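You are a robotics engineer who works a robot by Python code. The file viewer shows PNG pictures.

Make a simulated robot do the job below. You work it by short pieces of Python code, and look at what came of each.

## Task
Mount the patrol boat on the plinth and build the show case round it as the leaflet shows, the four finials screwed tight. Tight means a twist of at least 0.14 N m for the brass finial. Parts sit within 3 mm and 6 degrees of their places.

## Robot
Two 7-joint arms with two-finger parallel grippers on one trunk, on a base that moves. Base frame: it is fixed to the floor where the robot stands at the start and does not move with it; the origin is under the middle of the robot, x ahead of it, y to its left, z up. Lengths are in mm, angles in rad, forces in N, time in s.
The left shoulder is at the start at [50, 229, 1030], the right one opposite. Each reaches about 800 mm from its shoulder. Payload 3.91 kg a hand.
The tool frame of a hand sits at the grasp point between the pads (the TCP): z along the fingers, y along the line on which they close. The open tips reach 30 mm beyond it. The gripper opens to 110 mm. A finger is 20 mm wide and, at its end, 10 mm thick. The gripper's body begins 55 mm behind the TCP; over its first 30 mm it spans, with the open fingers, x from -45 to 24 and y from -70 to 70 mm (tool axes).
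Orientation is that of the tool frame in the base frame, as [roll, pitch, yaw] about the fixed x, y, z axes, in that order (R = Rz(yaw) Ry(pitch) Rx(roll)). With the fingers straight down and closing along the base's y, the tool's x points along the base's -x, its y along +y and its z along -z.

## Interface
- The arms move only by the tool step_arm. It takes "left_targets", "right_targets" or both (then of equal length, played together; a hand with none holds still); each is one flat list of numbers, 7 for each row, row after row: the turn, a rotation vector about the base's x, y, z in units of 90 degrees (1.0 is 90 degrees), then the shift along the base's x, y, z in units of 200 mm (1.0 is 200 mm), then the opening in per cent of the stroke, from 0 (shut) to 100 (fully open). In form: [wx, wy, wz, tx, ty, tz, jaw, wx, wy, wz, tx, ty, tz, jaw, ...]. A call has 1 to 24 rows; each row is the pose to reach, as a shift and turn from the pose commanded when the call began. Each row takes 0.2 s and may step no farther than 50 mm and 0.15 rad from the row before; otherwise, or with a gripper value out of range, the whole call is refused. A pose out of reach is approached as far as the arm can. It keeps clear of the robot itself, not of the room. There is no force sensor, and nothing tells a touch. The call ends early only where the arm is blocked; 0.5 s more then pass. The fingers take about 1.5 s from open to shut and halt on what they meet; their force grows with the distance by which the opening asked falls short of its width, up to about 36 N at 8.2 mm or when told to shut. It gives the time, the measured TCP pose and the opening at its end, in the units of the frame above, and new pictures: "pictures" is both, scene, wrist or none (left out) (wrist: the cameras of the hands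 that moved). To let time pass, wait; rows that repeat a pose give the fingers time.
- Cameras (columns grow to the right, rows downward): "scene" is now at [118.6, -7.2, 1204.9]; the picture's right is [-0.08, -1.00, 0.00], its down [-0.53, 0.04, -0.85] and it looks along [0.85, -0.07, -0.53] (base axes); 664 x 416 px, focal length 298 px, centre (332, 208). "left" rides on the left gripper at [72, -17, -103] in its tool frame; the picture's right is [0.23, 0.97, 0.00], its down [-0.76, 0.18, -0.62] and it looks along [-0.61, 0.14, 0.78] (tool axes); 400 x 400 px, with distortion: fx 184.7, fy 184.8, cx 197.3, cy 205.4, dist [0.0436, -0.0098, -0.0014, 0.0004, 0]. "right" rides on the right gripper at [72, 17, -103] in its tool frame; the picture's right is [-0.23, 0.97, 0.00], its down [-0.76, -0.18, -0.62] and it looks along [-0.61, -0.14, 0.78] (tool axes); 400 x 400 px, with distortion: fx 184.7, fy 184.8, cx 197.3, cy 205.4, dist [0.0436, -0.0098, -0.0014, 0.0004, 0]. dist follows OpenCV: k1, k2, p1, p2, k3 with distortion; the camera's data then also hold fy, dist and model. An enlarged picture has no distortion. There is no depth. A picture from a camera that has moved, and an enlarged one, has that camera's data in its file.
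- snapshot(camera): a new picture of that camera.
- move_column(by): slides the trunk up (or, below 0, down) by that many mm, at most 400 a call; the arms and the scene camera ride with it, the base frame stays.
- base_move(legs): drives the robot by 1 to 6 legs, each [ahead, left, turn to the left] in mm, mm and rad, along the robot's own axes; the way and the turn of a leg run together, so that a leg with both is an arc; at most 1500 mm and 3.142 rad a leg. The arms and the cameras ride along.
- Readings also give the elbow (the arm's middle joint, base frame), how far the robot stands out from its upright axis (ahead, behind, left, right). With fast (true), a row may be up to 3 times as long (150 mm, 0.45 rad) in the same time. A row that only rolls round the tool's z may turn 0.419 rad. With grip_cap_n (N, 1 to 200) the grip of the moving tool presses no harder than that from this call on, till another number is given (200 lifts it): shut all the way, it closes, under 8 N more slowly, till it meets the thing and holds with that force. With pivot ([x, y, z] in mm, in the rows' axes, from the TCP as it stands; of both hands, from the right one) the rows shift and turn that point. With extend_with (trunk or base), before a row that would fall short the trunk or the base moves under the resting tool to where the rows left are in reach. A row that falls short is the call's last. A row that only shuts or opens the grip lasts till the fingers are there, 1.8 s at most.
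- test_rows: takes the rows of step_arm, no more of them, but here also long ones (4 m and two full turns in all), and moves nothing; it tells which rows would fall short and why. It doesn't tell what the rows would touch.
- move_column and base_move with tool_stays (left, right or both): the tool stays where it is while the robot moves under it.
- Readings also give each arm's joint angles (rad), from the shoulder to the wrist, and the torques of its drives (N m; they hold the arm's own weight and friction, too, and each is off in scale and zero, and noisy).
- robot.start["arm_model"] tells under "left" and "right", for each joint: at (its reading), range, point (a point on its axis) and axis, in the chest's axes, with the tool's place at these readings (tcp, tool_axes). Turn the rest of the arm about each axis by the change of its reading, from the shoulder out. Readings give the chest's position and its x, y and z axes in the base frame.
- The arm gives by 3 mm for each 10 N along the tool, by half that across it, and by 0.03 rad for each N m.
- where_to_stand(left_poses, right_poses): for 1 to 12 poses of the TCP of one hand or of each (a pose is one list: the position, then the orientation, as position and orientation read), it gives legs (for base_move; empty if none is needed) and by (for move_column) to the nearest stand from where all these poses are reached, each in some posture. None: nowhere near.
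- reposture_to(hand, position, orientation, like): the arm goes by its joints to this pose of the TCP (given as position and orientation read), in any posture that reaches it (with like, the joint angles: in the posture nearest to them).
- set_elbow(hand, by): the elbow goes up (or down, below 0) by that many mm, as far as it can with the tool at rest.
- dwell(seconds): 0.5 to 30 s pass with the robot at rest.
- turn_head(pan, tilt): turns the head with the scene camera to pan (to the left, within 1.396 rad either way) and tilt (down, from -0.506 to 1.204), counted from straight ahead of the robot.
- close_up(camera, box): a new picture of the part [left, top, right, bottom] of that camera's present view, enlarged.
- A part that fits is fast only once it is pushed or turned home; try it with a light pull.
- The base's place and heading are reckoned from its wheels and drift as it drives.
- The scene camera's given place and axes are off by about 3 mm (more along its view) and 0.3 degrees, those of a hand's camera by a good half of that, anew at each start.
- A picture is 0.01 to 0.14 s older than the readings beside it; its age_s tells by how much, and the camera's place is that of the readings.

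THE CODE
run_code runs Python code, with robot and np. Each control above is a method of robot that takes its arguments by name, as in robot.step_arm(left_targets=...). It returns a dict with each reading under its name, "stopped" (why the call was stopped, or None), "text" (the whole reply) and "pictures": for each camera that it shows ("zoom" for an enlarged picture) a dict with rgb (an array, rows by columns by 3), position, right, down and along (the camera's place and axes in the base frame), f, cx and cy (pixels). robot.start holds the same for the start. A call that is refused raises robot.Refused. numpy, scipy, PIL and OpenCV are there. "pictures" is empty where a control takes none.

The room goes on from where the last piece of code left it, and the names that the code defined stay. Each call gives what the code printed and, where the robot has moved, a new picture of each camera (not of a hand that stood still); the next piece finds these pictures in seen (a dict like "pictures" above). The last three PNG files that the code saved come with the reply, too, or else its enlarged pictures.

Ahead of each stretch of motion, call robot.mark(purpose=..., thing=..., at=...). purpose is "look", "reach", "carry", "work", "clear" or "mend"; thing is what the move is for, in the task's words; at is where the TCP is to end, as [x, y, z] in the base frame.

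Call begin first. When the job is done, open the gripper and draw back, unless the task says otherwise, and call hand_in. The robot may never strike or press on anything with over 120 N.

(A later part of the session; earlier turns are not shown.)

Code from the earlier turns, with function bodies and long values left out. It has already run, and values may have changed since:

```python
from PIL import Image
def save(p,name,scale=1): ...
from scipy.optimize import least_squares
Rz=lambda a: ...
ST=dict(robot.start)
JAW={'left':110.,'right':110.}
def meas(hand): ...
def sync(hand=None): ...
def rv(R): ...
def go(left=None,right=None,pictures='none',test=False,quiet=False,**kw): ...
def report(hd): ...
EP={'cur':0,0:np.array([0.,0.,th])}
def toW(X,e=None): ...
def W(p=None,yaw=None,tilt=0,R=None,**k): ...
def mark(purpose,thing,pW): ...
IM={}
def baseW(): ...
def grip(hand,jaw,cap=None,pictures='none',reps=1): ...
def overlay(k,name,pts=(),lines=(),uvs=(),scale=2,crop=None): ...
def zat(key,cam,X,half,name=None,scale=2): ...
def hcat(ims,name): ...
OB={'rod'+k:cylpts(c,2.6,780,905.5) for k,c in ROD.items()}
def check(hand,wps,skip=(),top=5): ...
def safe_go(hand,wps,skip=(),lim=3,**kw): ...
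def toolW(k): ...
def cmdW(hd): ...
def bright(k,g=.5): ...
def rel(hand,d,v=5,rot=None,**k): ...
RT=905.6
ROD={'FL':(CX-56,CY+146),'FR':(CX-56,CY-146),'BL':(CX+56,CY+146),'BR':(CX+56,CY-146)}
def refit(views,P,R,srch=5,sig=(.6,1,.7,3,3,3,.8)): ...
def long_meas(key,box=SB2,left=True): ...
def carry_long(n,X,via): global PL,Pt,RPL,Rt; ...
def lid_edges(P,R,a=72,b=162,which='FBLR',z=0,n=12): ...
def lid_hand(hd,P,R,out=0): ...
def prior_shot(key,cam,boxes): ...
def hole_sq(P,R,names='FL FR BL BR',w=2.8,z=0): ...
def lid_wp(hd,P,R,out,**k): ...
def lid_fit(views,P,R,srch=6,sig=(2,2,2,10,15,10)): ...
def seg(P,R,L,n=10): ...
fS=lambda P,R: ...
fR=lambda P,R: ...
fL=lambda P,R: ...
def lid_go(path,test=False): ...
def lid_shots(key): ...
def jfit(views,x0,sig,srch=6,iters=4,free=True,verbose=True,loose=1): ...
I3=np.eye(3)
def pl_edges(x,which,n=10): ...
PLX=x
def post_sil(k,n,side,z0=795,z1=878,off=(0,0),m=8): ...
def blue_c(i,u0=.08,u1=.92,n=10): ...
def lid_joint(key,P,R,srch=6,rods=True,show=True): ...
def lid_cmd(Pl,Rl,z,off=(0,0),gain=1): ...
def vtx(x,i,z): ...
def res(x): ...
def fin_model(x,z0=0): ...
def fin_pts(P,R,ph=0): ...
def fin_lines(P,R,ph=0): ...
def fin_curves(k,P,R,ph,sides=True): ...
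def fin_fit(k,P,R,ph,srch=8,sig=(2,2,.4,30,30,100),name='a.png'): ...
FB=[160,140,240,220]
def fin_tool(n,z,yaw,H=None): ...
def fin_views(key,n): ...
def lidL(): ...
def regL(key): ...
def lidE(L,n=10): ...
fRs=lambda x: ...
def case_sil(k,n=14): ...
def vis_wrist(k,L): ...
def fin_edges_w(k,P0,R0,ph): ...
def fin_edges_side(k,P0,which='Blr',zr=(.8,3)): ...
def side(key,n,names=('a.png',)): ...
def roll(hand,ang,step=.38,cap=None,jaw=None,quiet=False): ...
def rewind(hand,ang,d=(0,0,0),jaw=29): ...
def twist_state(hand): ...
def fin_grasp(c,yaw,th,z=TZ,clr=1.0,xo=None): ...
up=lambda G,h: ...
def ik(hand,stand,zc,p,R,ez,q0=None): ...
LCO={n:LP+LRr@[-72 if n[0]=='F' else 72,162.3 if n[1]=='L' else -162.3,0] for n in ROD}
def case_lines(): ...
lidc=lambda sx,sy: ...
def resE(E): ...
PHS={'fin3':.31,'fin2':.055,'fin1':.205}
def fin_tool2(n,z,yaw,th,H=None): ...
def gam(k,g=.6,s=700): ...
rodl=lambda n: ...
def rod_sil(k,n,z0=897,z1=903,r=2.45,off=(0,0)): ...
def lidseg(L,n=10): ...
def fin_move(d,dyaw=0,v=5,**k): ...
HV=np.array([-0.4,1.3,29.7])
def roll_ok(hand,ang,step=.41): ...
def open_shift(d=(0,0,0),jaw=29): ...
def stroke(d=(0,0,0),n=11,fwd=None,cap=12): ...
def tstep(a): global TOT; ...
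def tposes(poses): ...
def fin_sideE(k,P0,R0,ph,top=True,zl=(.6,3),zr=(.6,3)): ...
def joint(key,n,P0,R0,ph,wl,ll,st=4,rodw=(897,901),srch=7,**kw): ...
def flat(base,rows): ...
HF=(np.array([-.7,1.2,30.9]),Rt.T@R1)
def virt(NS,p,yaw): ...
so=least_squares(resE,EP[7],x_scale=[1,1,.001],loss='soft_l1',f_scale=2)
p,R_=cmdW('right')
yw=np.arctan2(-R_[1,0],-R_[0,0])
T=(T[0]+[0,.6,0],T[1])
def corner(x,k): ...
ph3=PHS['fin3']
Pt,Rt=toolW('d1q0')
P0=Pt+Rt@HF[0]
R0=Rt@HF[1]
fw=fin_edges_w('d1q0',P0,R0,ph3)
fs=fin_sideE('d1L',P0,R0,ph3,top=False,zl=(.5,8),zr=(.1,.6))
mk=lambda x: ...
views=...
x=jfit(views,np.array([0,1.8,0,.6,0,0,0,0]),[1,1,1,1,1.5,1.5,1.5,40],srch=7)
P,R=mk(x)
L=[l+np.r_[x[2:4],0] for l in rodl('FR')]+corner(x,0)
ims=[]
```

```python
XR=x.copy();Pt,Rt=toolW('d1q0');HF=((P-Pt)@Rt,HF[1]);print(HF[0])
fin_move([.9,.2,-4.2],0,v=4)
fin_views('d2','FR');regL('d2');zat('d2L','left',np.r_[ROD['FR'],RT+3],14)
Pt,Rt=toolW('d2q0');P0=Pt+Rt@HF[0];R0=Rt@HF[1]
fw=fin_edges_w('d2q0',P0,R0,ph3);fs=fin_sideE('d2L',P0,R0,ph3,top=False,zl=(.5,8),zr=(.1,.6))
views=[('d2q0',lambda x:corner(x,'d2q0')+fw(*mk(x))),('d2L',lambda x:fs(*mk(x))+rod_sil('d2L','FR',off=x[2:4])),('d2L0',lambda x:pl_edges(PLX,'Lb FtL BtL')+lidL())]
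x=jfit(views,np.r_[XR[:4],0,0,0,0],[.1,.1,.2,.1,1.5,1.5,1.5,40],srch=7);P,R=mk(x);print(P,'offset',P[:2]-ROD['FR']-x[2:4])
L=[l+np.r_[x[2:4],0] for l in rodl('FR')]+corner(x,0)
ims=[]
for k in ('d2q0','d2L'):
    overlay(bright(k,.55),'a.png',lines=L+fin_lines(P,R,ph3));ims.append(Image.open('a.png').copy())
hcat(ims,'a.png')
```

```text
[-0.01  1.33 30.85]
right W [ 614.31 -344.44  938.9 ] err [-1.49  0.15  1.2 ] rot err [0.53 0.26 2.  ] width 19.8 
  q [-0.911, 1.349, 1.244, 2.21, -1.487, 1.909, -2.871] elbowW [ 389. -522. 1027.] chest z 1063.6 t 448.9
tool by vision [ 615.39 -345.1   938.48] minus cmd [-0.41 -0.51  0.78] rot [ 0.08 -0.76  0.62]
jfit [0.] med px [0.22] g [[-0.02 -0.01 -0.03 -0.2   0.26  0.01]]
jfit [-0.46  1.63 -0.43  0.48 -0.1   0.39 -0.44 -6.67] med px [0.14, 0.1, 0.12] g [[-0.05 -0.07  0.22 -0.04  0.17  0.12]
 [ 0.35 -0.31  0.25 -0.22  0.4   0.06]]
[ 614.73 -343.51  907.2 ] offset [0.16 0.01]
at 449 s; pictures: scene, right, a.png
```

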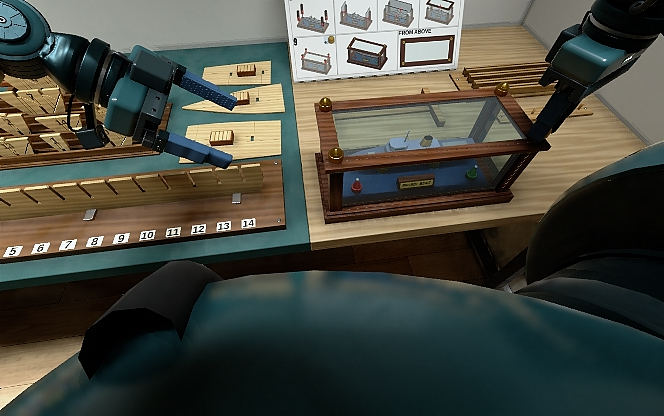

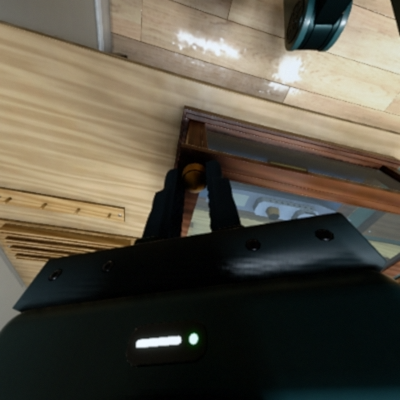

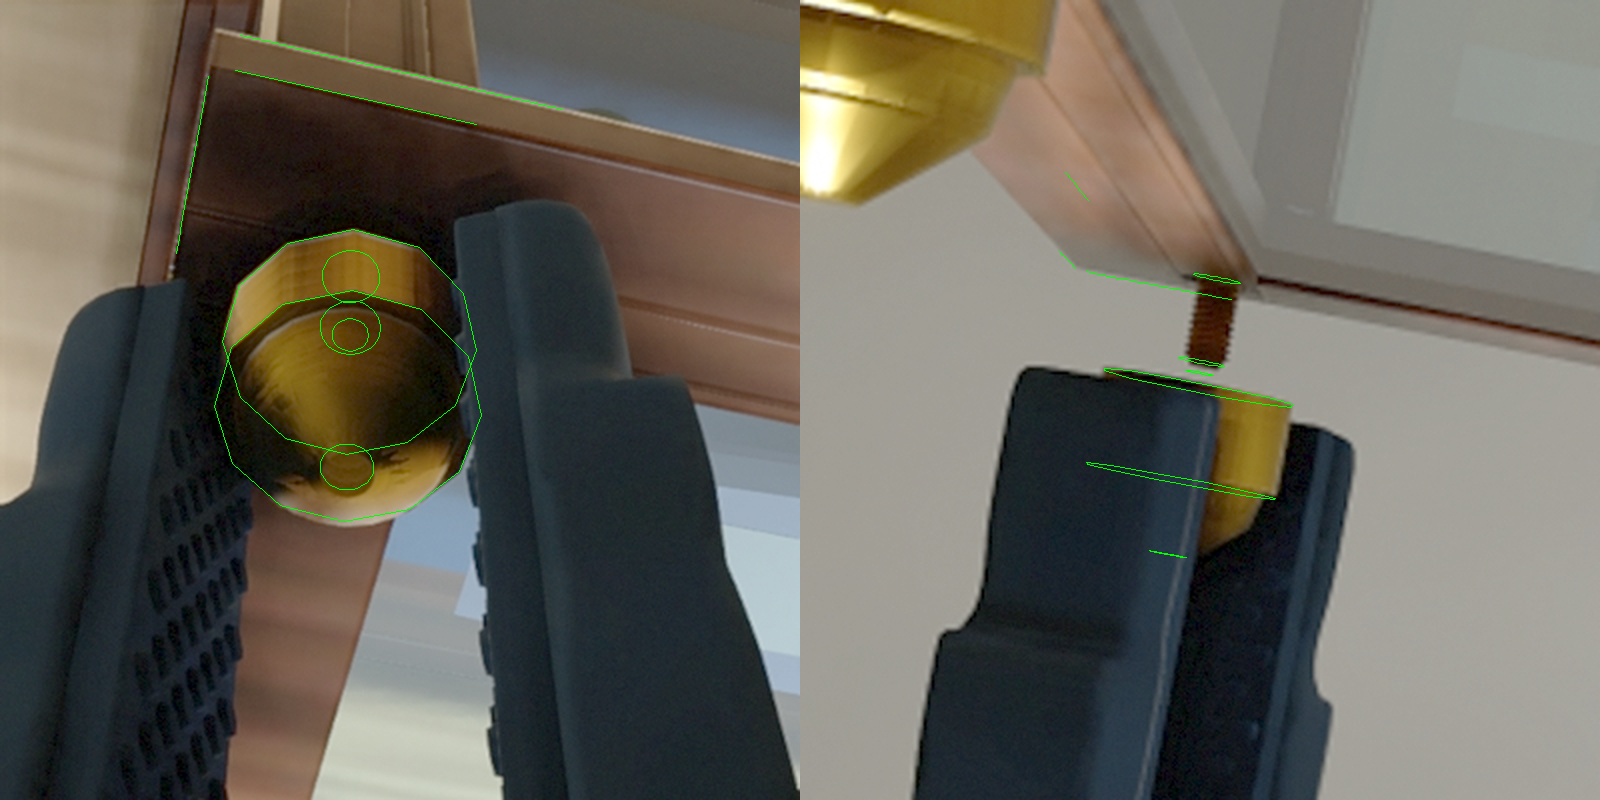

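```python
tq0=np.array(ST['right_joint torques'])
fin_move([.2,.1,-8.4],v=3)
print(np.array(ST['right_joint torques'])-tq0)
side('d3','FR')
print(roll_ok('right',11*np.pi/6),ST["right joints allow a turn about the tool's z of"])
```

```text
right W [ 614.05 -343.94  931.  ] err [-1.95  0.55  1.7 ] rot err [-0.35  2.06  2.  ] width 19.7 
  q [-0.92, 1.34, 1.225, 2.215, -1.506, 1.887, -2.876] elbowW [ 387. -518. 1024.] chest z 1063.6 t 450.0
[-0.89  0.75 -0.04 -1.22 -0.28 -0.27 -0.06]
tool by vision [ 614.39 -345.06  930.75] minus cmd [-1.61 -0.57  1.45] rot [-0.18  1.36  1.64]
True [5.76, 0.0]
at 450 s; pictures: scene, right, a.png
```

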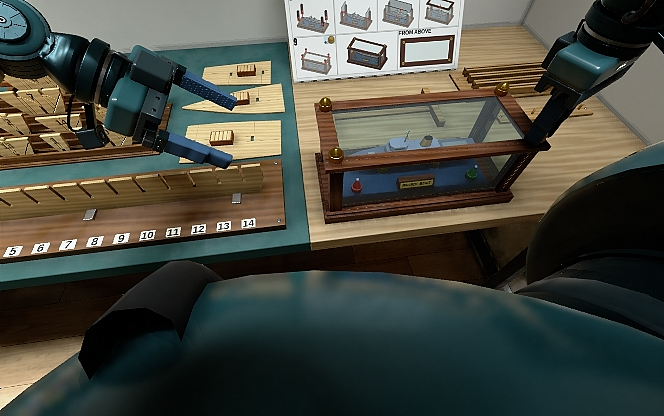

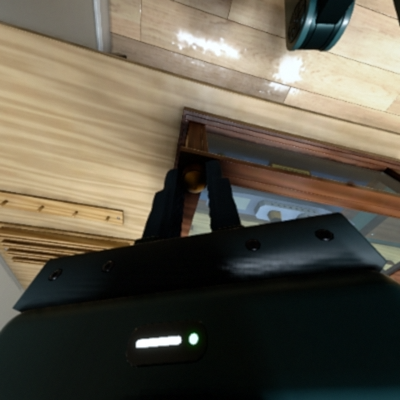

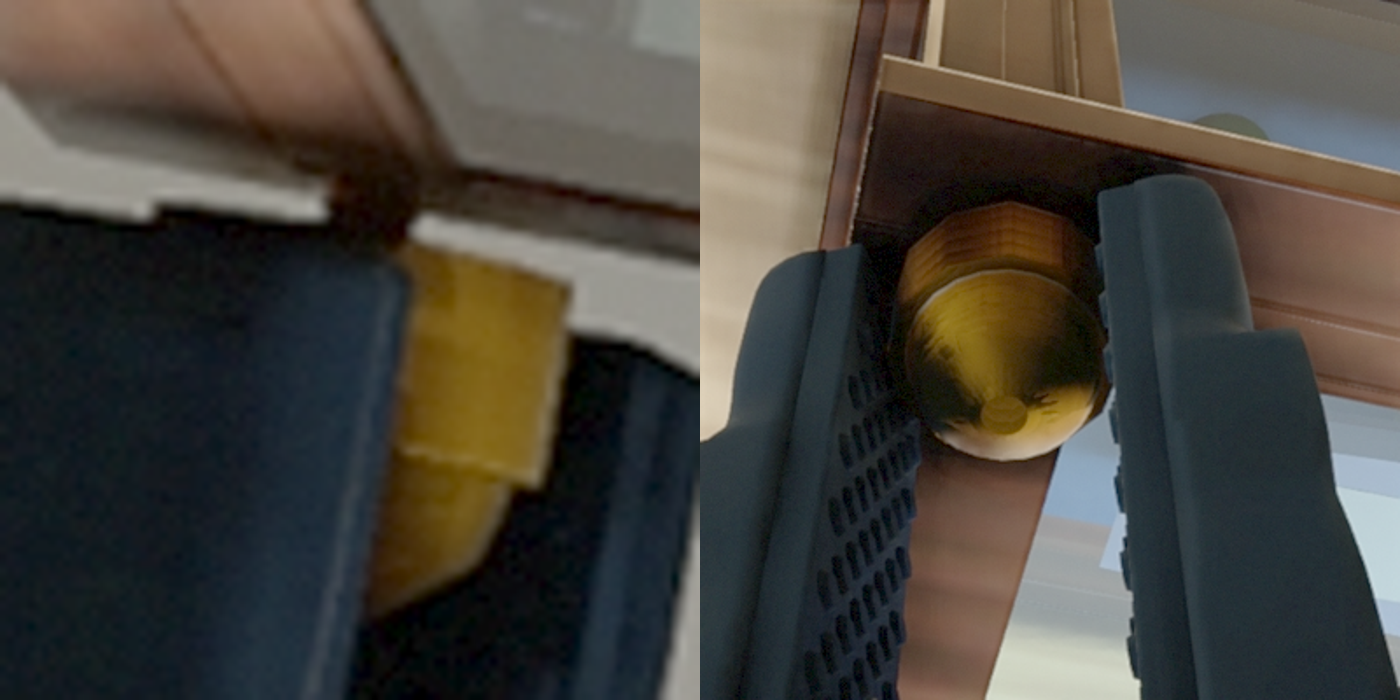

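```python
mark('work','finial',cmdW('right')[0])
rel('right',[-.3,0,-1.0],v=3)
side('d4','FR',('b.png',))
roll('right',11*np.pi/6,cap=12);twist_state('right');TOT=11*np.pi/6
side('d5','FR')
```

```text
right W [ 614.05 -343.94  931.  ] err [-1.65  0.55  2.7 ] rot err [0.53 0.26 2.  ] width 19.7 
  q [-0.92, 1.34, 1.225, 2.215, -1.508, 1.887, -2.876] elbowW [ 387. -518. 1024.] chest z 1063.7 t 450.3
tool by vision [ 614.34 -345.04  930.78] minus cmd [-1.36 -0.56  2.48] rot [0.13 0.01 1.63]
right W [ 614.95 -344.74  929.7 ] err [-0.75 -0.25  1.4 ] rot err [ 0.62  2.71 -6.6 ] width 19.7 
  q [-0.969, 1.353, 1.278, 2.21, -1.491, 1.885, 2.894] elbowW [ 389. -519. 1025.] chest z 1059.5 t 454.1
  q7 2.894 tau7 0.12
  lag mrad -6.6 tau7 0.12 width 19.7 q7 2.894
tool by vision [ 615.78 -344.99  929.6 ] minus cmd [ 0.08 -0.5   1.3 ] rot [ 0.03  3.28 -6.94]
at 454 s; pictures: scene, right, b.png, a.png
```

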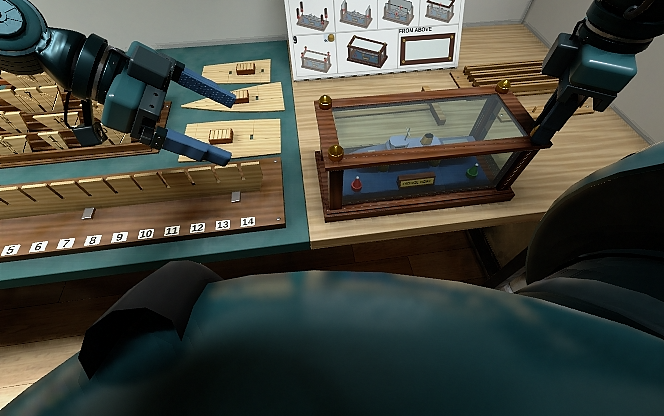

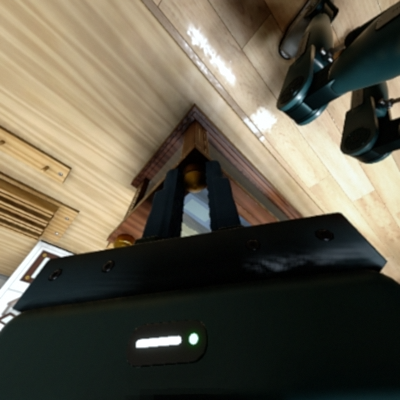

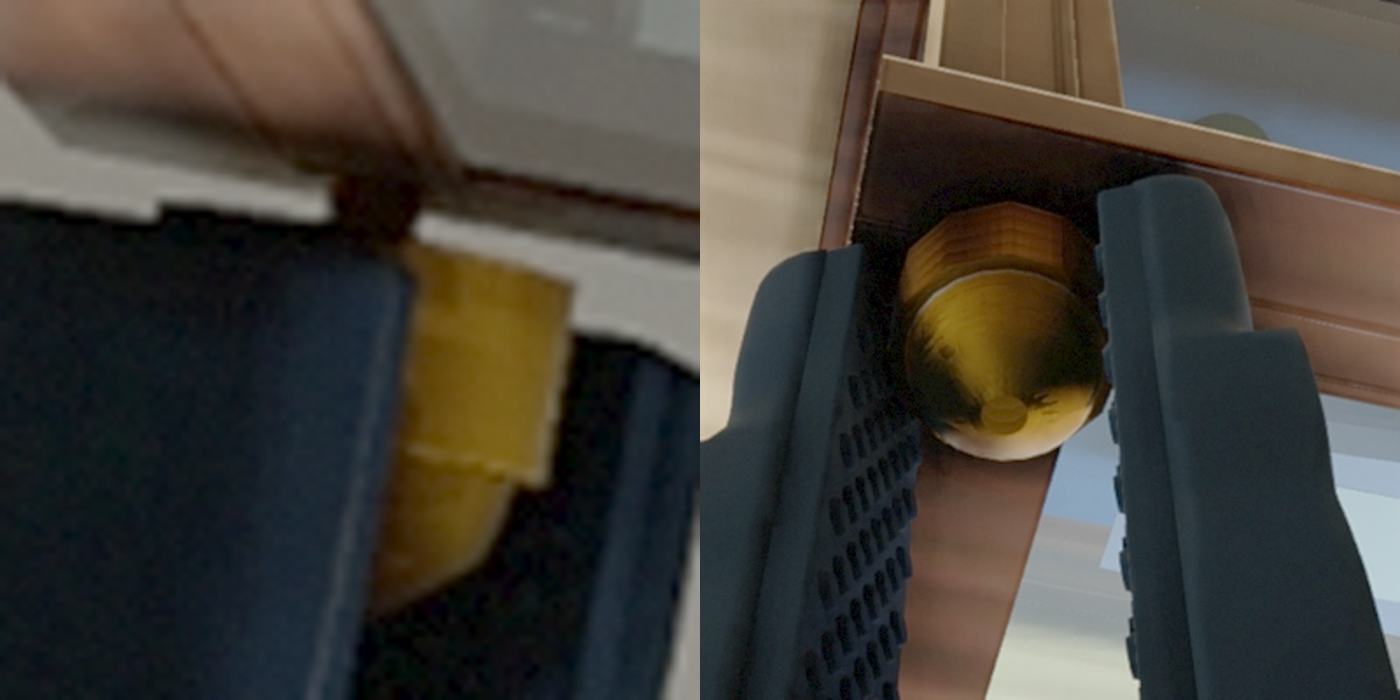

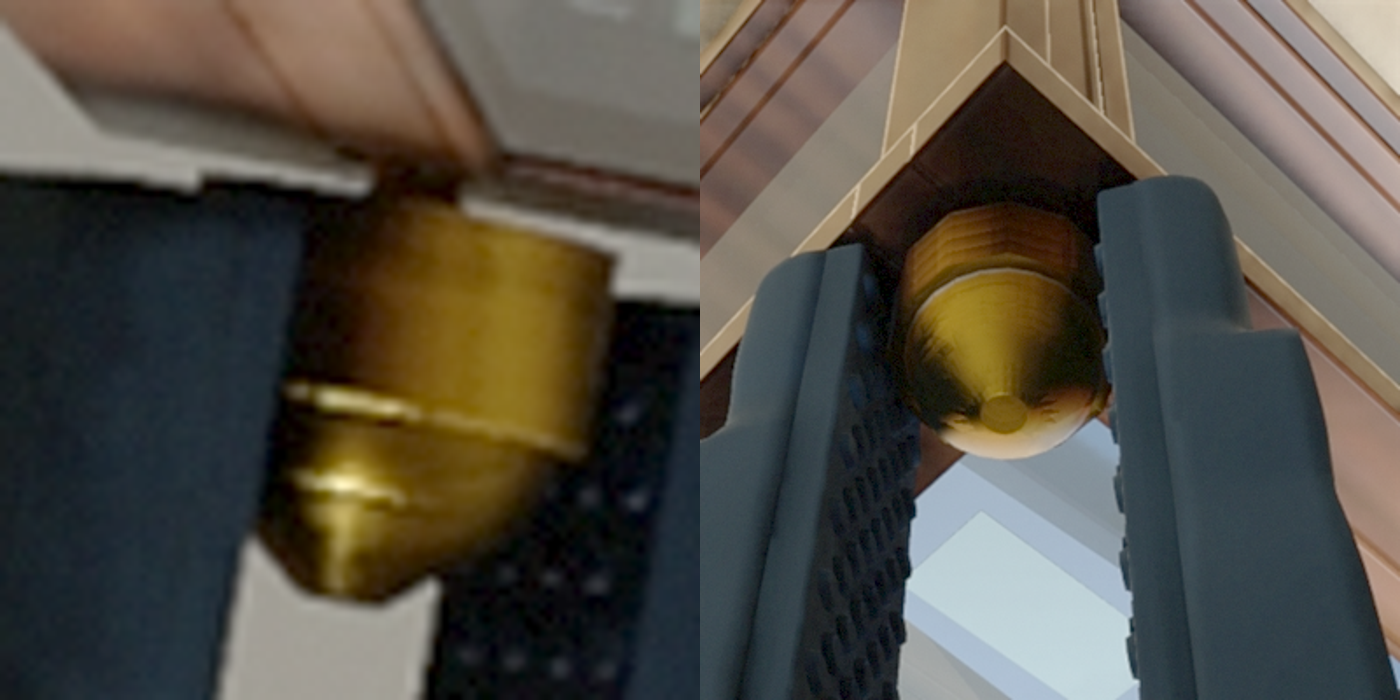

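```python
TOT+=stroke();side('d6','FR',('b.png',))
z=toW(meas('right')[0])[2];assert z>926.6 and ST['right_joint torques'][6]<.25
TOT+=stroke();print(TOT);side('d7','FR')
```

```text
q7 -2.875 tau7 0.1
right W [ 615.32 -344.22  929.8 ] err [-0.38  0.26  1.5 ] rot err [ 2.31 -1.09  3.  ] width 19.6 
  q [-0.82, 1.337, 1.148, 2.211, -1.511, 1.915, -2.875] elbowW [ 393. -520. 1016.] chest z 1059.5 t 459.2
right W [ 616.82 -344.78  929.8 ] err [ 1.12 -0.3   1.5 ] rot err [2.   2.98 0.4 ] width 19.6 
  q [-0.857, 1.34, 1.176, 2.211, -1.506, 1.906, 2.887] elbowW [ 388. -518. 1018.] chest z 1059.6 t 463.6
  q7 2.887 tau7 -0.03
  lag mrad 0.4 tau7 -0.03 width 19.6 q7 2.887
tool by vision [ 616.89 -344.92  929.47] minus cmd [ 1.19 -0.43  1.17] rot [ 1.33  2.59 -0.76]
  q7 -2.876 tau7 0.06
right W [ 614.25 -344.63  928.9 ] err [-1.45 -0.14  0.6 ] rot err [ 4.11 -0.21  0.  ] width 20.0 
  q [-0.784, 1.328, 1.114, 2.213, -1.52, 1.922, -2.873] elbowW [ 391. -519. 1014.] chest z 1061.2 t 469.2
right W [ 614.22 -344.41  928.8 ] err [-1.48  0.08  0.5 ] rot err [0.89 1.32 1.4 ] width 19.5 
  q [-0.855, 1.335, 1.166, 2.213, -1.515, 1.901, 2.885] elbowW [ 387. -519. 1020.] chest z 1062.0 t 473.1
  q7 2.885 tau7 0.11
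  lag mrad 1.4 tau7 0.11 width 19.5 q7 2.885
17.27875959474386
tool by vision [ 615.69 -345.58  928.58] minus cmd [-0.01 -1.09  0.28] rot [0.48 2.34 1.41]
at 473 s; pictures: scene, b.png, a.png
```

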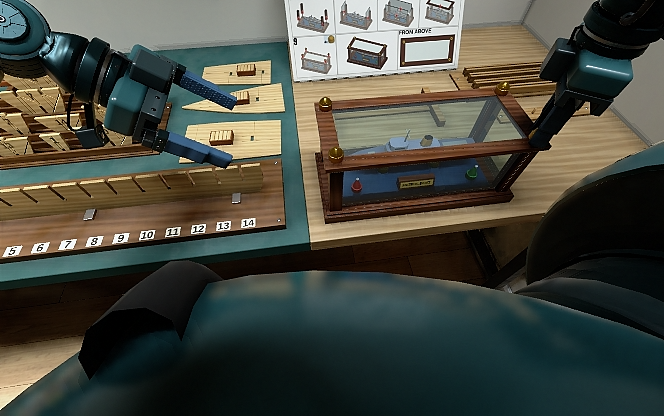

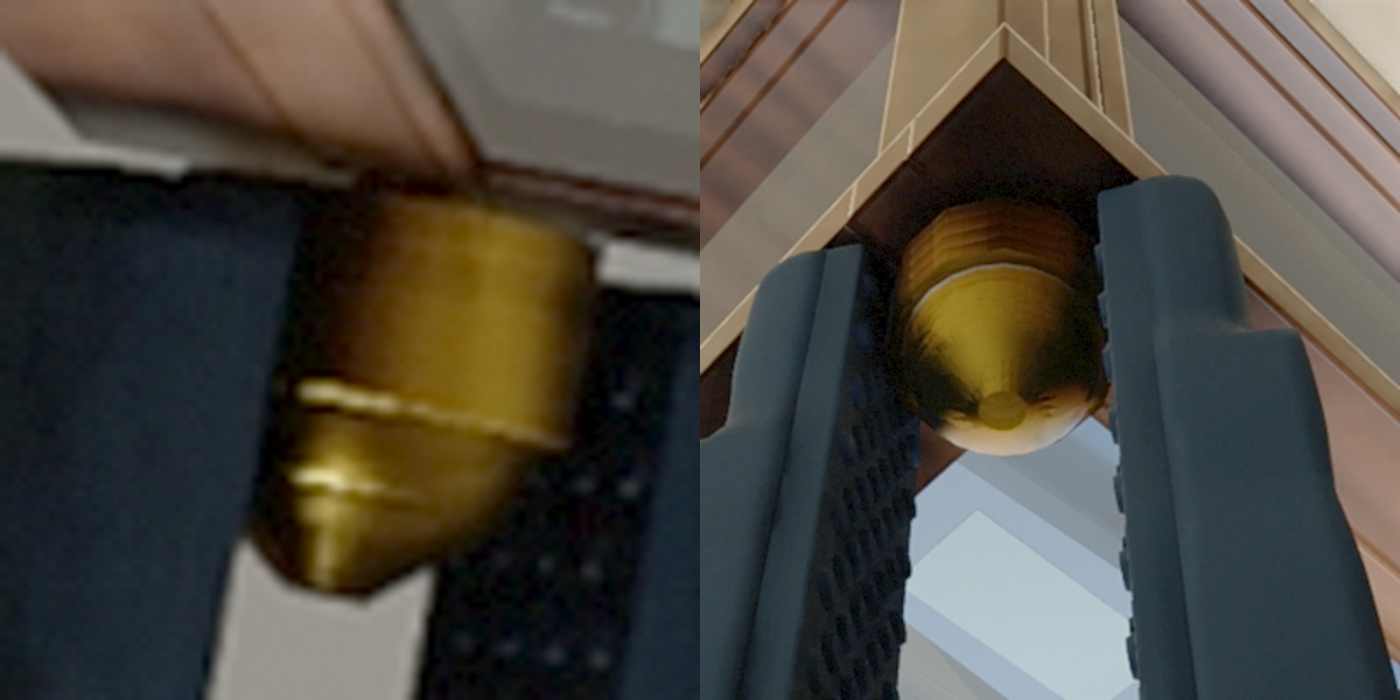

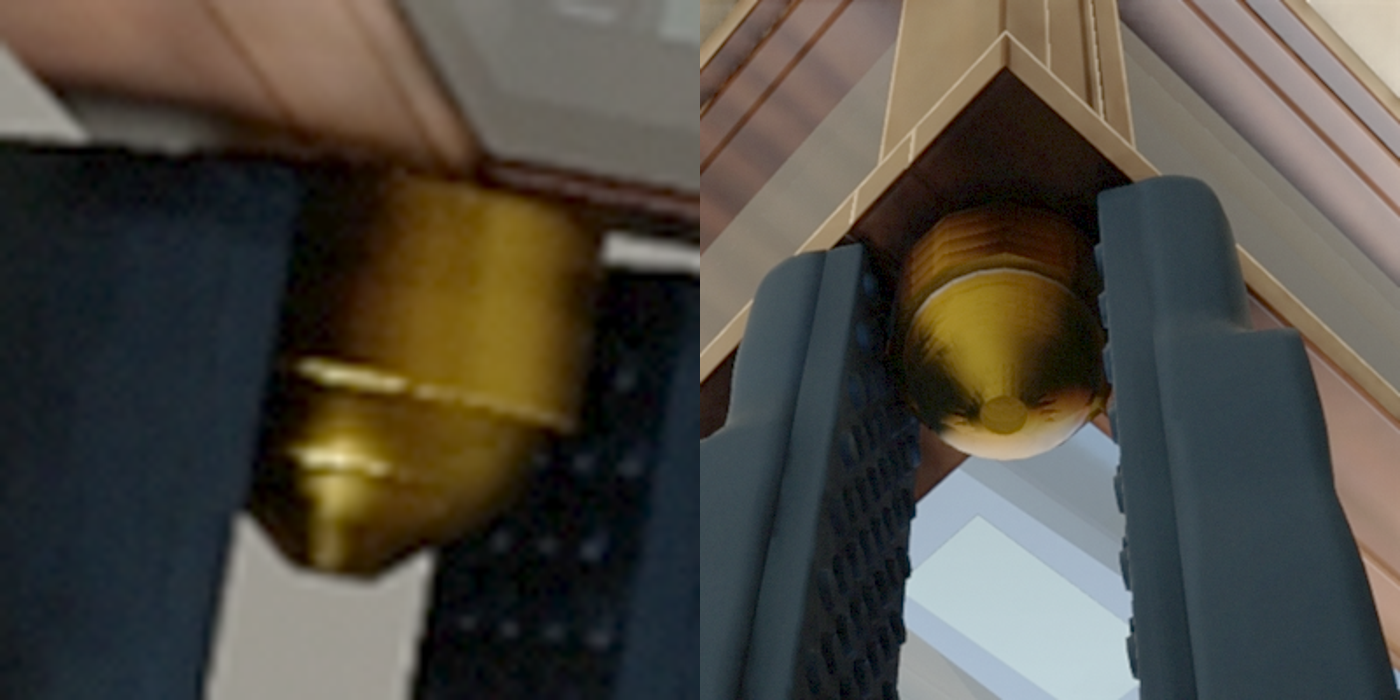

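```python
TOT+=stroke([0,0,-.8]);print(TOT);side('d8','FR')
```

```text
q7 -2.873 tau7 0.04
right W [ 615.11 -343.21  927.4 ] err [-0.6   1.27 -0.1 ] rot err [ 0.35 -2.06  1.  ] width 19.8 
  q [-0.81, 1.33, 1.133, 2.215, -1.52, 1.915, -2.875] elbowW [ 391. -516. 1016.] chest z 1060.0 t 478.4
right W [ 614.29 -344.85  927.1 ] err [-1.41 -0.36 -0.4 ] rot err [-1.72 -0.76 -5.6 ] width 19.8 
  q [-0.888, 1.34, 1.204, 2.215, -1.508, 1.899, 2.892] elbowW [ 389. -517. 1019.] chest z 1058.2 t 482.2
  q7 2.892 tau7 0.13
  lag mrad -5.6 tau7 0.13 width 19.8 q7 2.892
23.03834612632515
tool by vision [ 615.6  -345.02  927.06] minus cmd [-0.1  -0.54 -0.44] rot [-1.7  -0.92 -5.28]
at 482 s; pictures: scene, a.png
```

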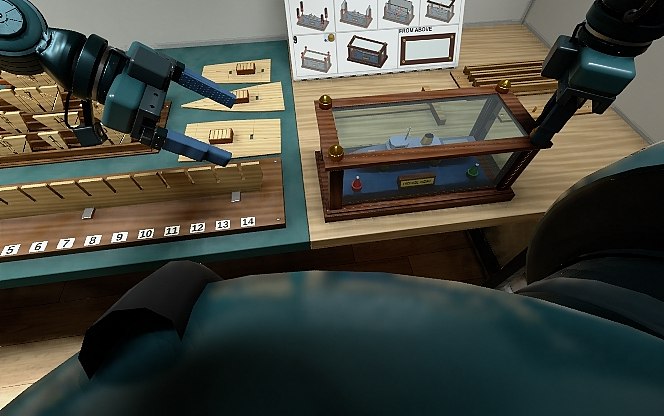

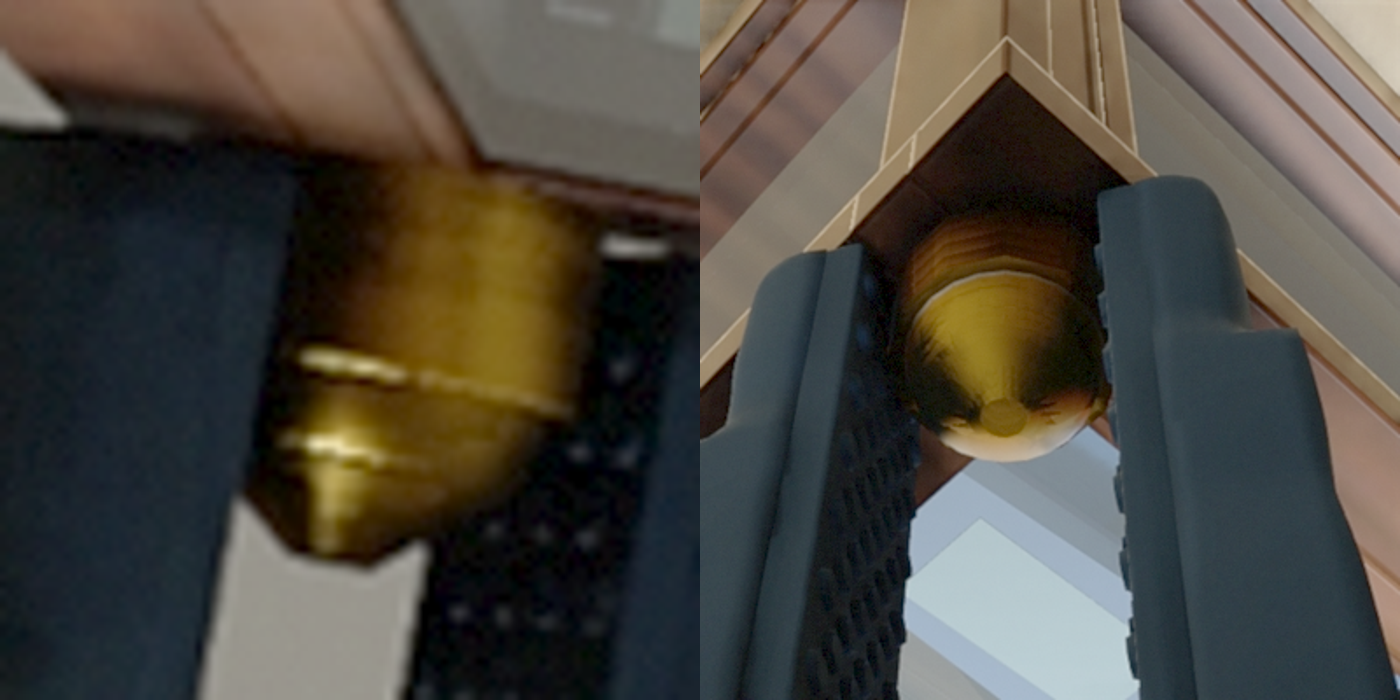

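```python
open_shift([0,0,0])
assert roll_ok('right',-11*np.pi/6);roll('right',-11*np.pi/6,step=.41,quiet=True)
grip('right',0,cap=200);twist_state('right')
LOG=[]
for a in (1.6,.8,.6,.45):
    e,t=tstep(a)
    if t>=.33: break
print(LOG);report('right')
side('d9','FR')
```

```text
q7 -2.88 tau7 0.03
right W [ 615.4  -344.98  927.3 ] err [-0.3  -0.49 -0.2 ] rot err [ 0.79 -2.95 -2.  ] width 19.2 
  q [-0.822, 1.335, 1.147, 2.213, -1.515, 1.911, -2.871] elbowW [ 393. -517. 1016.] chest z 1059.4 t 486.7
  lag mrad -2.0 tau7 0.15 width 19.2 q7 -2.871
  q7 -1.274 tau7 0.21
  lag mrad 4.8 tau7 0.21 width 19.2 q7 -1.274
  q7 -0.471 tau7 0.24
  lag mrad -0.2 tau7 0.24 width 19.2 q7 -0.471
  q7 0.129 tau7 0.33
  lag mrad 1.8 tau7 0.33 width 19.2 q7 0.129
[(24.64, np.float64(4.8), 0.21, 19.2), (25.44, np.float64(-0.2), 0.24, 19.2), (26.04, np.float64(1.8), 0.33, 19.2)]
right W [ 615.03 -345.18  927.  ] err [-0.67 -0.69 -0.5 ] rot err [2.14 1.46 1.81] width 19.2 
  q [-0.808, 1.335, 1.133, 2.211, -1.515, 1.918, 0.129] elbowW [ 391. -517. 1015.] chest z 1059.7 t 490.4
tool by vision [ 614.12 -344.73  927.32] minus cmd [-1.59 -0.24 -0.18] rot [1.07 1.36 1.18]
at 490 s; pictures: scene, right, a.png
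```

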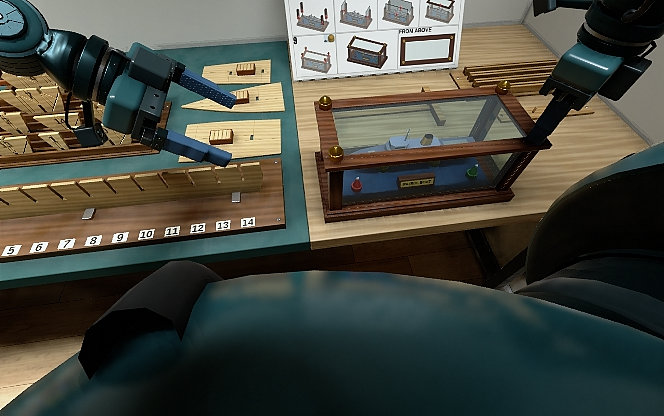

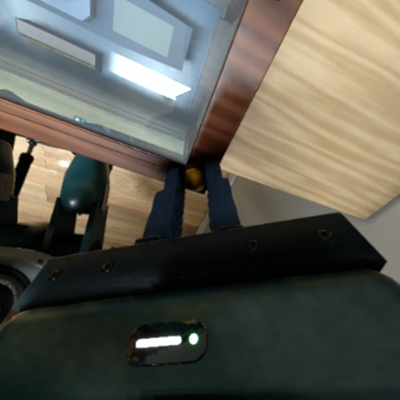

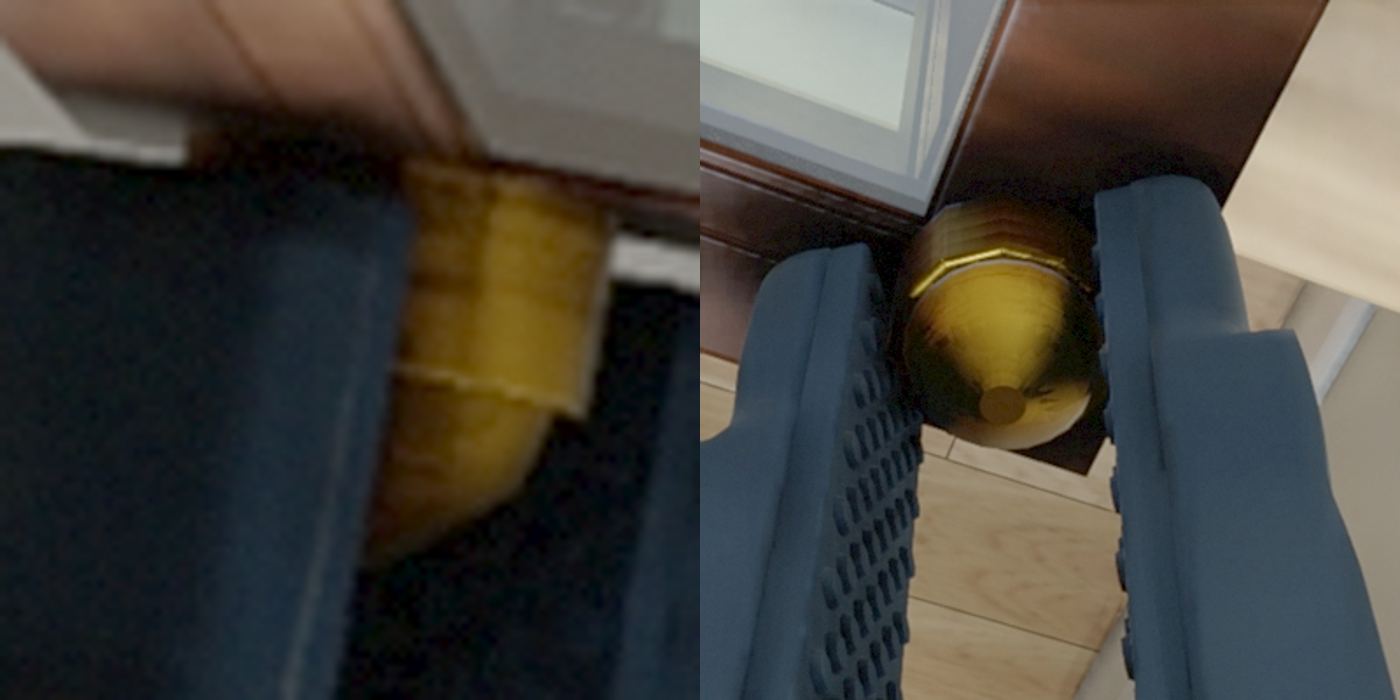

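```python
for a in (.3,.25):
    e,t=tstep(a)
    if t>=.45: break
print(LOG);report('right')
side('d10','FR')
zat('flL','left',np.r_[ROD['FL'],RT],22);zat('flS','scene',np.r_[ROD['FL'],RT],14)
k='flS';Pf,Rf=fin_fit(k,np.r_[ROD['FL'],898.3],I3,PHS['fin2']+2.6-1.364,srch=10,sig=(2,2,.3,1,1,100),name='b.png');print(Pf,rv(Rf))
```

```text
q7 0.428 tau7 0.37
  lag mrad 3.8 tau7 0.37 width 19.2 q7 0.428
  q7 0.672 tau7 0.4
  lag mrad 8.8 tau7 0.4 width 19.2 q7 0.672
[(24.64, np.float64(4.8), 0.21, 19.2), (25.44, np.float64(-0.2), 0.24, 19.2), (26.04, np.float64(1.8), 0.33, 19.2), (26.34, np.float64(3.8), 0.37, 19.2), (26.59, np.float64(8.8), 0.4, 19.2)]
right W [ 615.18 -345.02  927.  ] err [-0.52 -0.53 -0.5 ] rot err [-0.8   3.96  8.82] width 19.2 
  q [-0.829, 1.337, 1.148, 2.211, -1.515, 1.913, 0.672] elbowW [ 391. -517. 1021.] chest z 1060.2 t 491.7
tool by vision [ 614.86 -343.52  927.03] minus cmd [-0.85  0.97 -0.47] rot [-1.17  3.62  7.03]
fit [  1.11   0.22   0.03   0.01   0.01 -88.7 ] med 0.27
[616.11 -51.78 898.33] [ 0.    0.   -0.09]
at 492 s; pictures: scene, right, a.png, b.png
```

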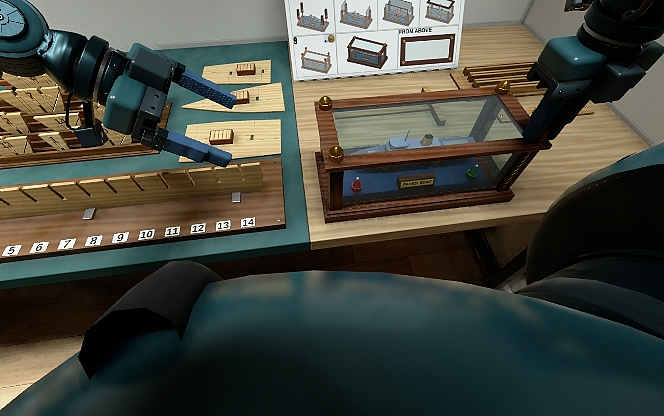

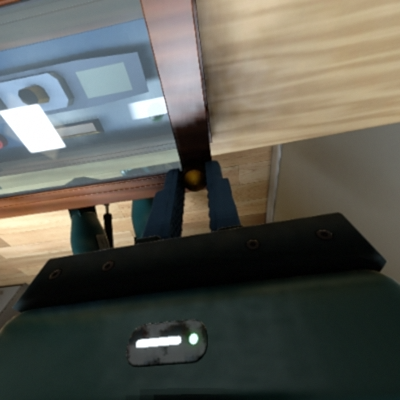

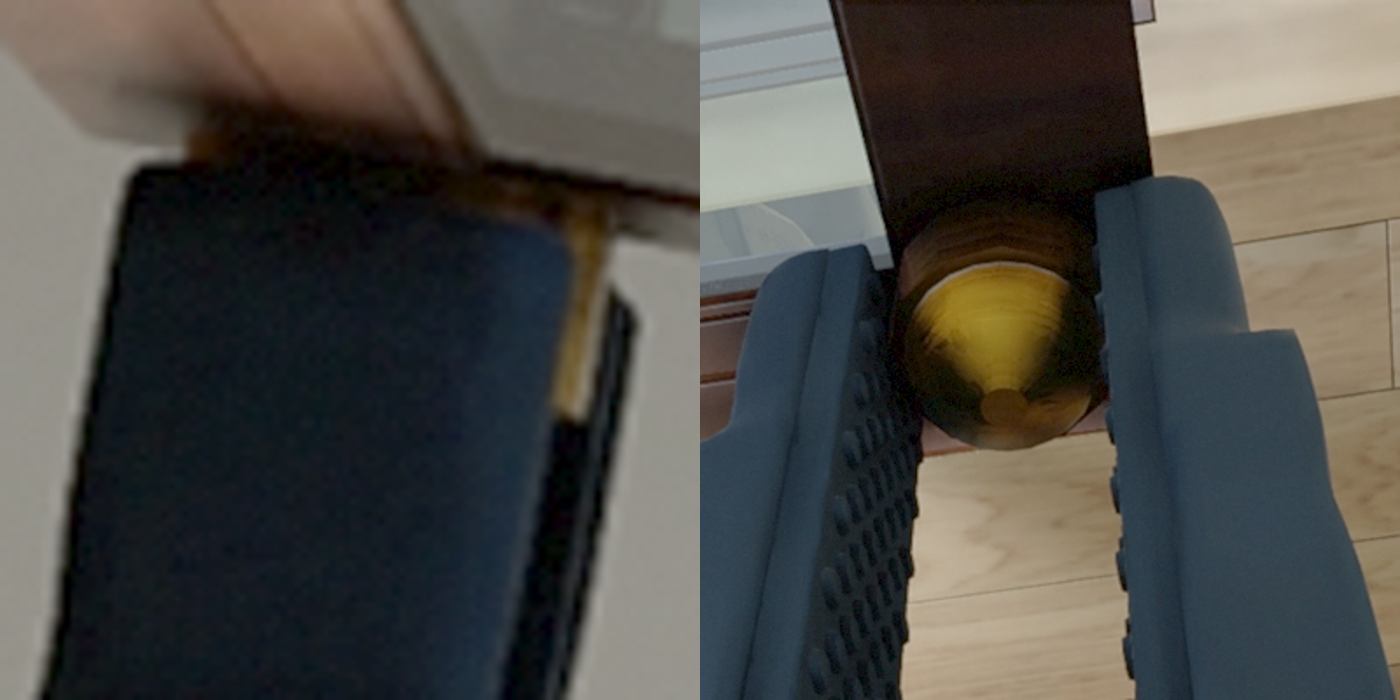

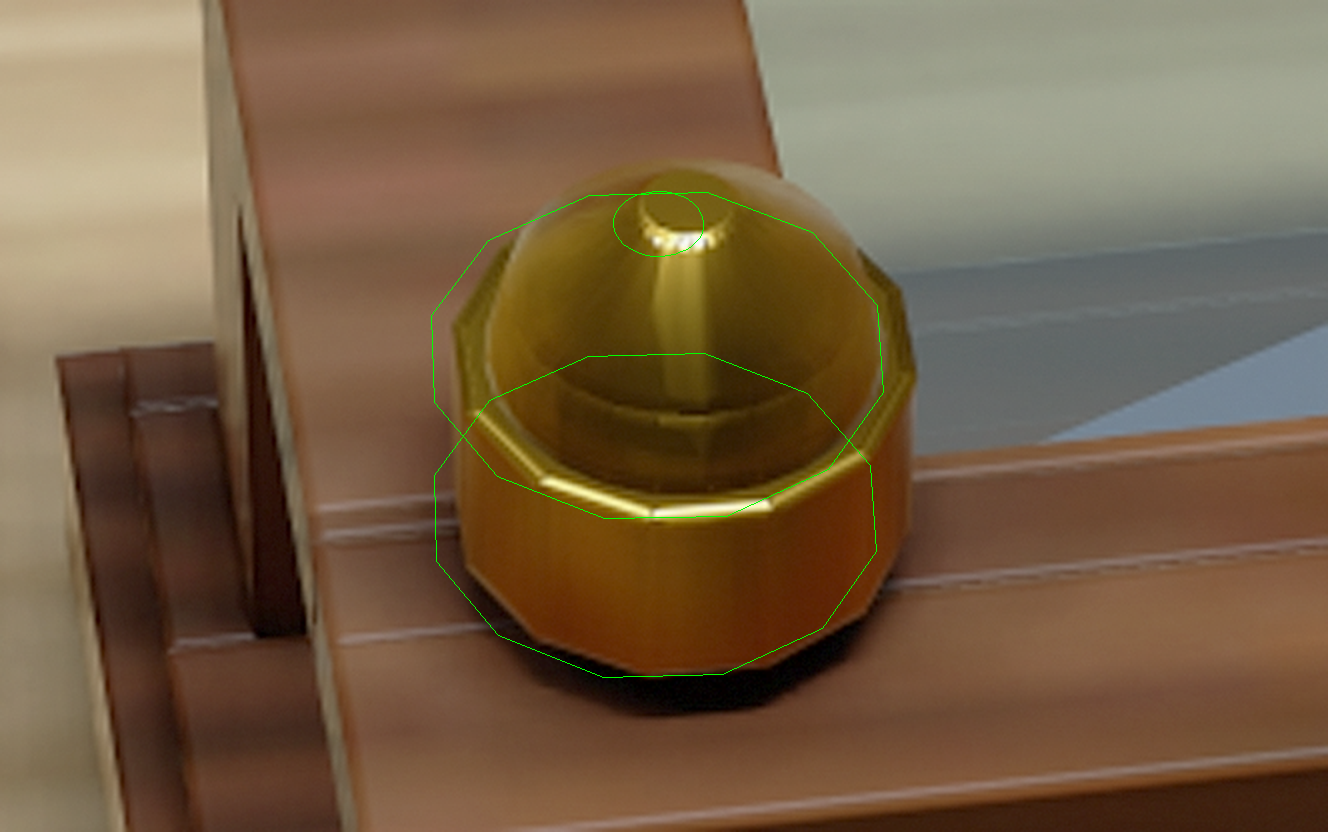

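```python
OB['finFR']=OB['finBR']+[-112,0,0]
p0,R0=cmdW('right');y0=np.arctan2(-R0[1,0],-R0[0,0])%(2*np.pi);y1=2.6+8*np.pi/6;print(y0,y1)
T=fin_tool('FL',898.6,y1,HV);T=(T[0]+[.6,-.3,0],T[1])
wps=[W(p0+[0,0,34],v=20,yaw=y0+.25,w=.146),W([618,-198,968],yaw=(y0+y1)/2,w=.146),W(T[0]+[0,0,36],yaw=y1-.2,w=.146),W(T[0]+[0,0,21],R=T[1],w=.146,v=14)]
JAW['right']=31;c=check('right',wps,skip=('rodFL','rodFR','lid'));r=go(right=wps+[W(T[0],R=T[1])],test=True);JAW['right']=0
assert 'every row' in r['text'] and c>2
mark('clear','finial',p0+[0,0,34]);grip('right',31)
mark('reach','finial',T[0]);go(right=wps)
prior_shot('e1','right',(FB,))
k='e1q0';P,R=fin_fit(k,np.r_[ROD['FL'],898.3],I3,2.6-np.pi/12,srch=14,sig=(3,3,.05,1,1,60),name='a.png');Pt,Rt=toolW(k);print(P,rv(R),'need',P-Rt@HV-Pt)
```

```text
3.189917889519808 6.788790204786391
clear: [(3.5, 'finFR', 'tip-', 0), (5.1, 'finFL', 'tip+', 25), (14.9, 'PFR', 'tip-', 0), (15.5, 'paneF', 'tip-', 0), (20.1, 'paneR', 'tip-', 0)] of 26
27 rows: every row is in reach
right W [ 615.2 -344.6  926.9] err [-0.5  -0.12 -0.6 ] rot err [-1.78  3.92 -1.18] width 31.4 
  q [-0.829, 1.339, 1.147, 2.213, -1.515, 1.911, 0.682] elbowW [ 391. -517. 1021.] chest z 1060.2 t 492.2
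right W [614.73 -53.85 950.5 ] err [-1.15 -0.22  1.2 ] rot err [-3.63 -0.86 -1.87] width 31.4 
  q [-0.948, 2.398, 1.161, 2.142, -1.169, 1.37, -2.108] elbowW [ 587. -347. 1192.] chest z 1058.8 t 498.2
tool by vision [615.49 -53.89 950.32] minus cmd [-0.39 -0.26  1.02] rot [-2.98  0.73 -1.7 ]
fit [  0.65   0.62   0.    -0.02   0.08 -14.75] med 0.26
[615.65 -51.38 898.3 ] [-0.    0.   -0.01] need [  0.46   1.26 -22.31]
at 498 s; pictures: scene, right, a.png
```

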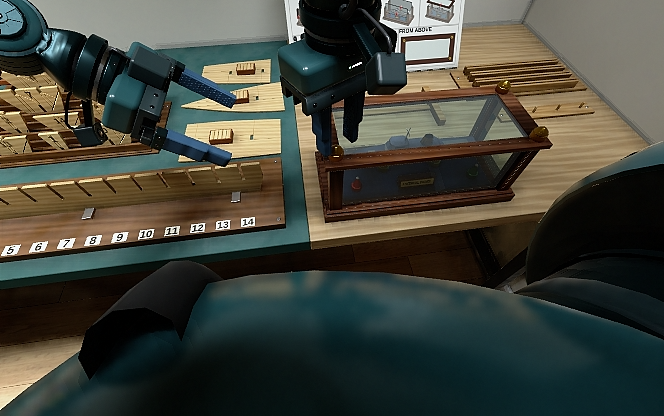

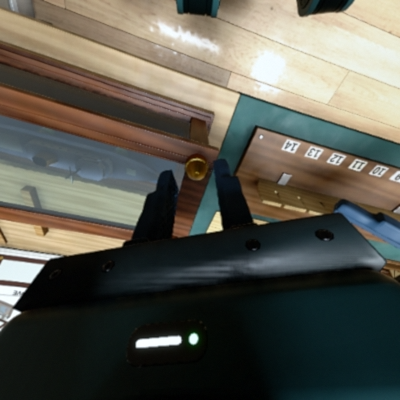

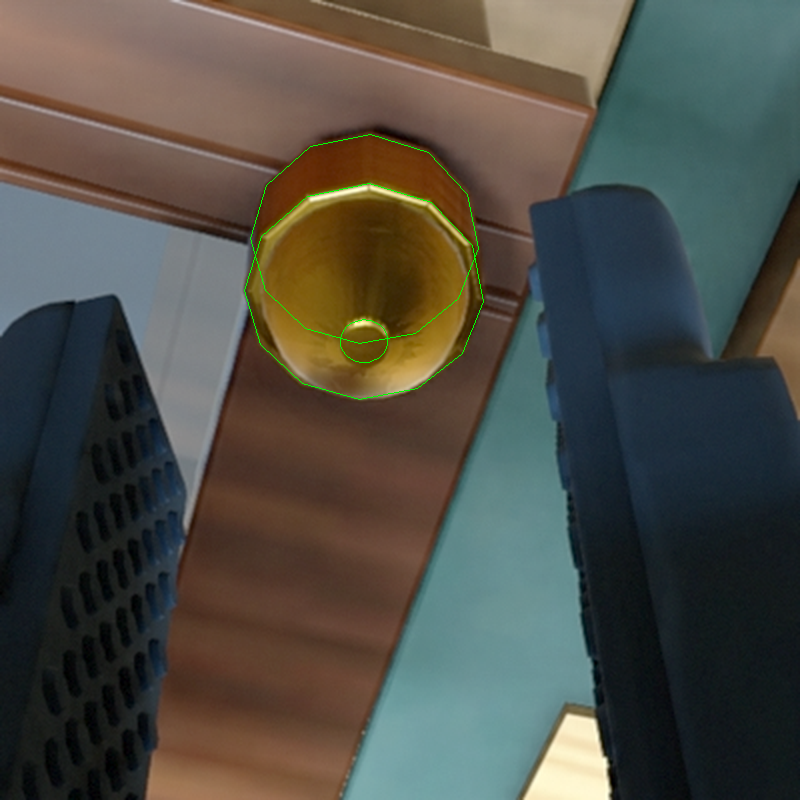

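```python
p,R_=cmdW('right')
safe_go('right',[W(p+[.6,1.3,-21.4],R=Rz(np.pi/6-.012)@R_,v=8)],skip=('rodFL','lid'),lim=2)
side('e2','FL',('b.png',))
k='e2q0';P,R=fin_fit(k,P,I3,2.6-np.pi/12,srch=10,sig=(3,3,.05,1,1,60),name='a.png');Pt,Rt=toolW(k);print(P,rv(R),'need',P-Rt@HV-Pt,'in hand',(P-Pt)@Rt)
```

```text
clear: [(4.6, 'finFL', 'tip+', 0), (11.4, 'PFL', 'tip+', 4), (12.2, 'paneL', 'tip-', 4), (14.3, 'paneF', 'tip-', 4), (66.4, 'finBL', 'fing-', 4)] of 5
5 rows: every row is in reach
right W [616.69 -51.21 928.2 ] err [0.21 1.13 0.3 ] rot err [-3.39  0.21  5.53] width 31.4 
  q [-0.99, 2.41, 1.134, 2.152, -1.223, 1.33, -2.606] elbowW [ 595. -346. 1187.] chest z 1058.7 t 499.7
tool by vision [617.42 -51.6  928.92] minus cmd [0.94 0.73 1.02] rot [-4.07  0.54  4.67]
fit [  1.09   0.21   0.    -0.06   0.04 -39.67] med 0.34
[616.74 -51.18 898.3 ] [-0.    0.   -0.04] need [ 0.23 -0.48 -0.92] in hand [-0.12  0.85 30.62]
at 500 s; pictures: scene, right, b.png, a.png
```

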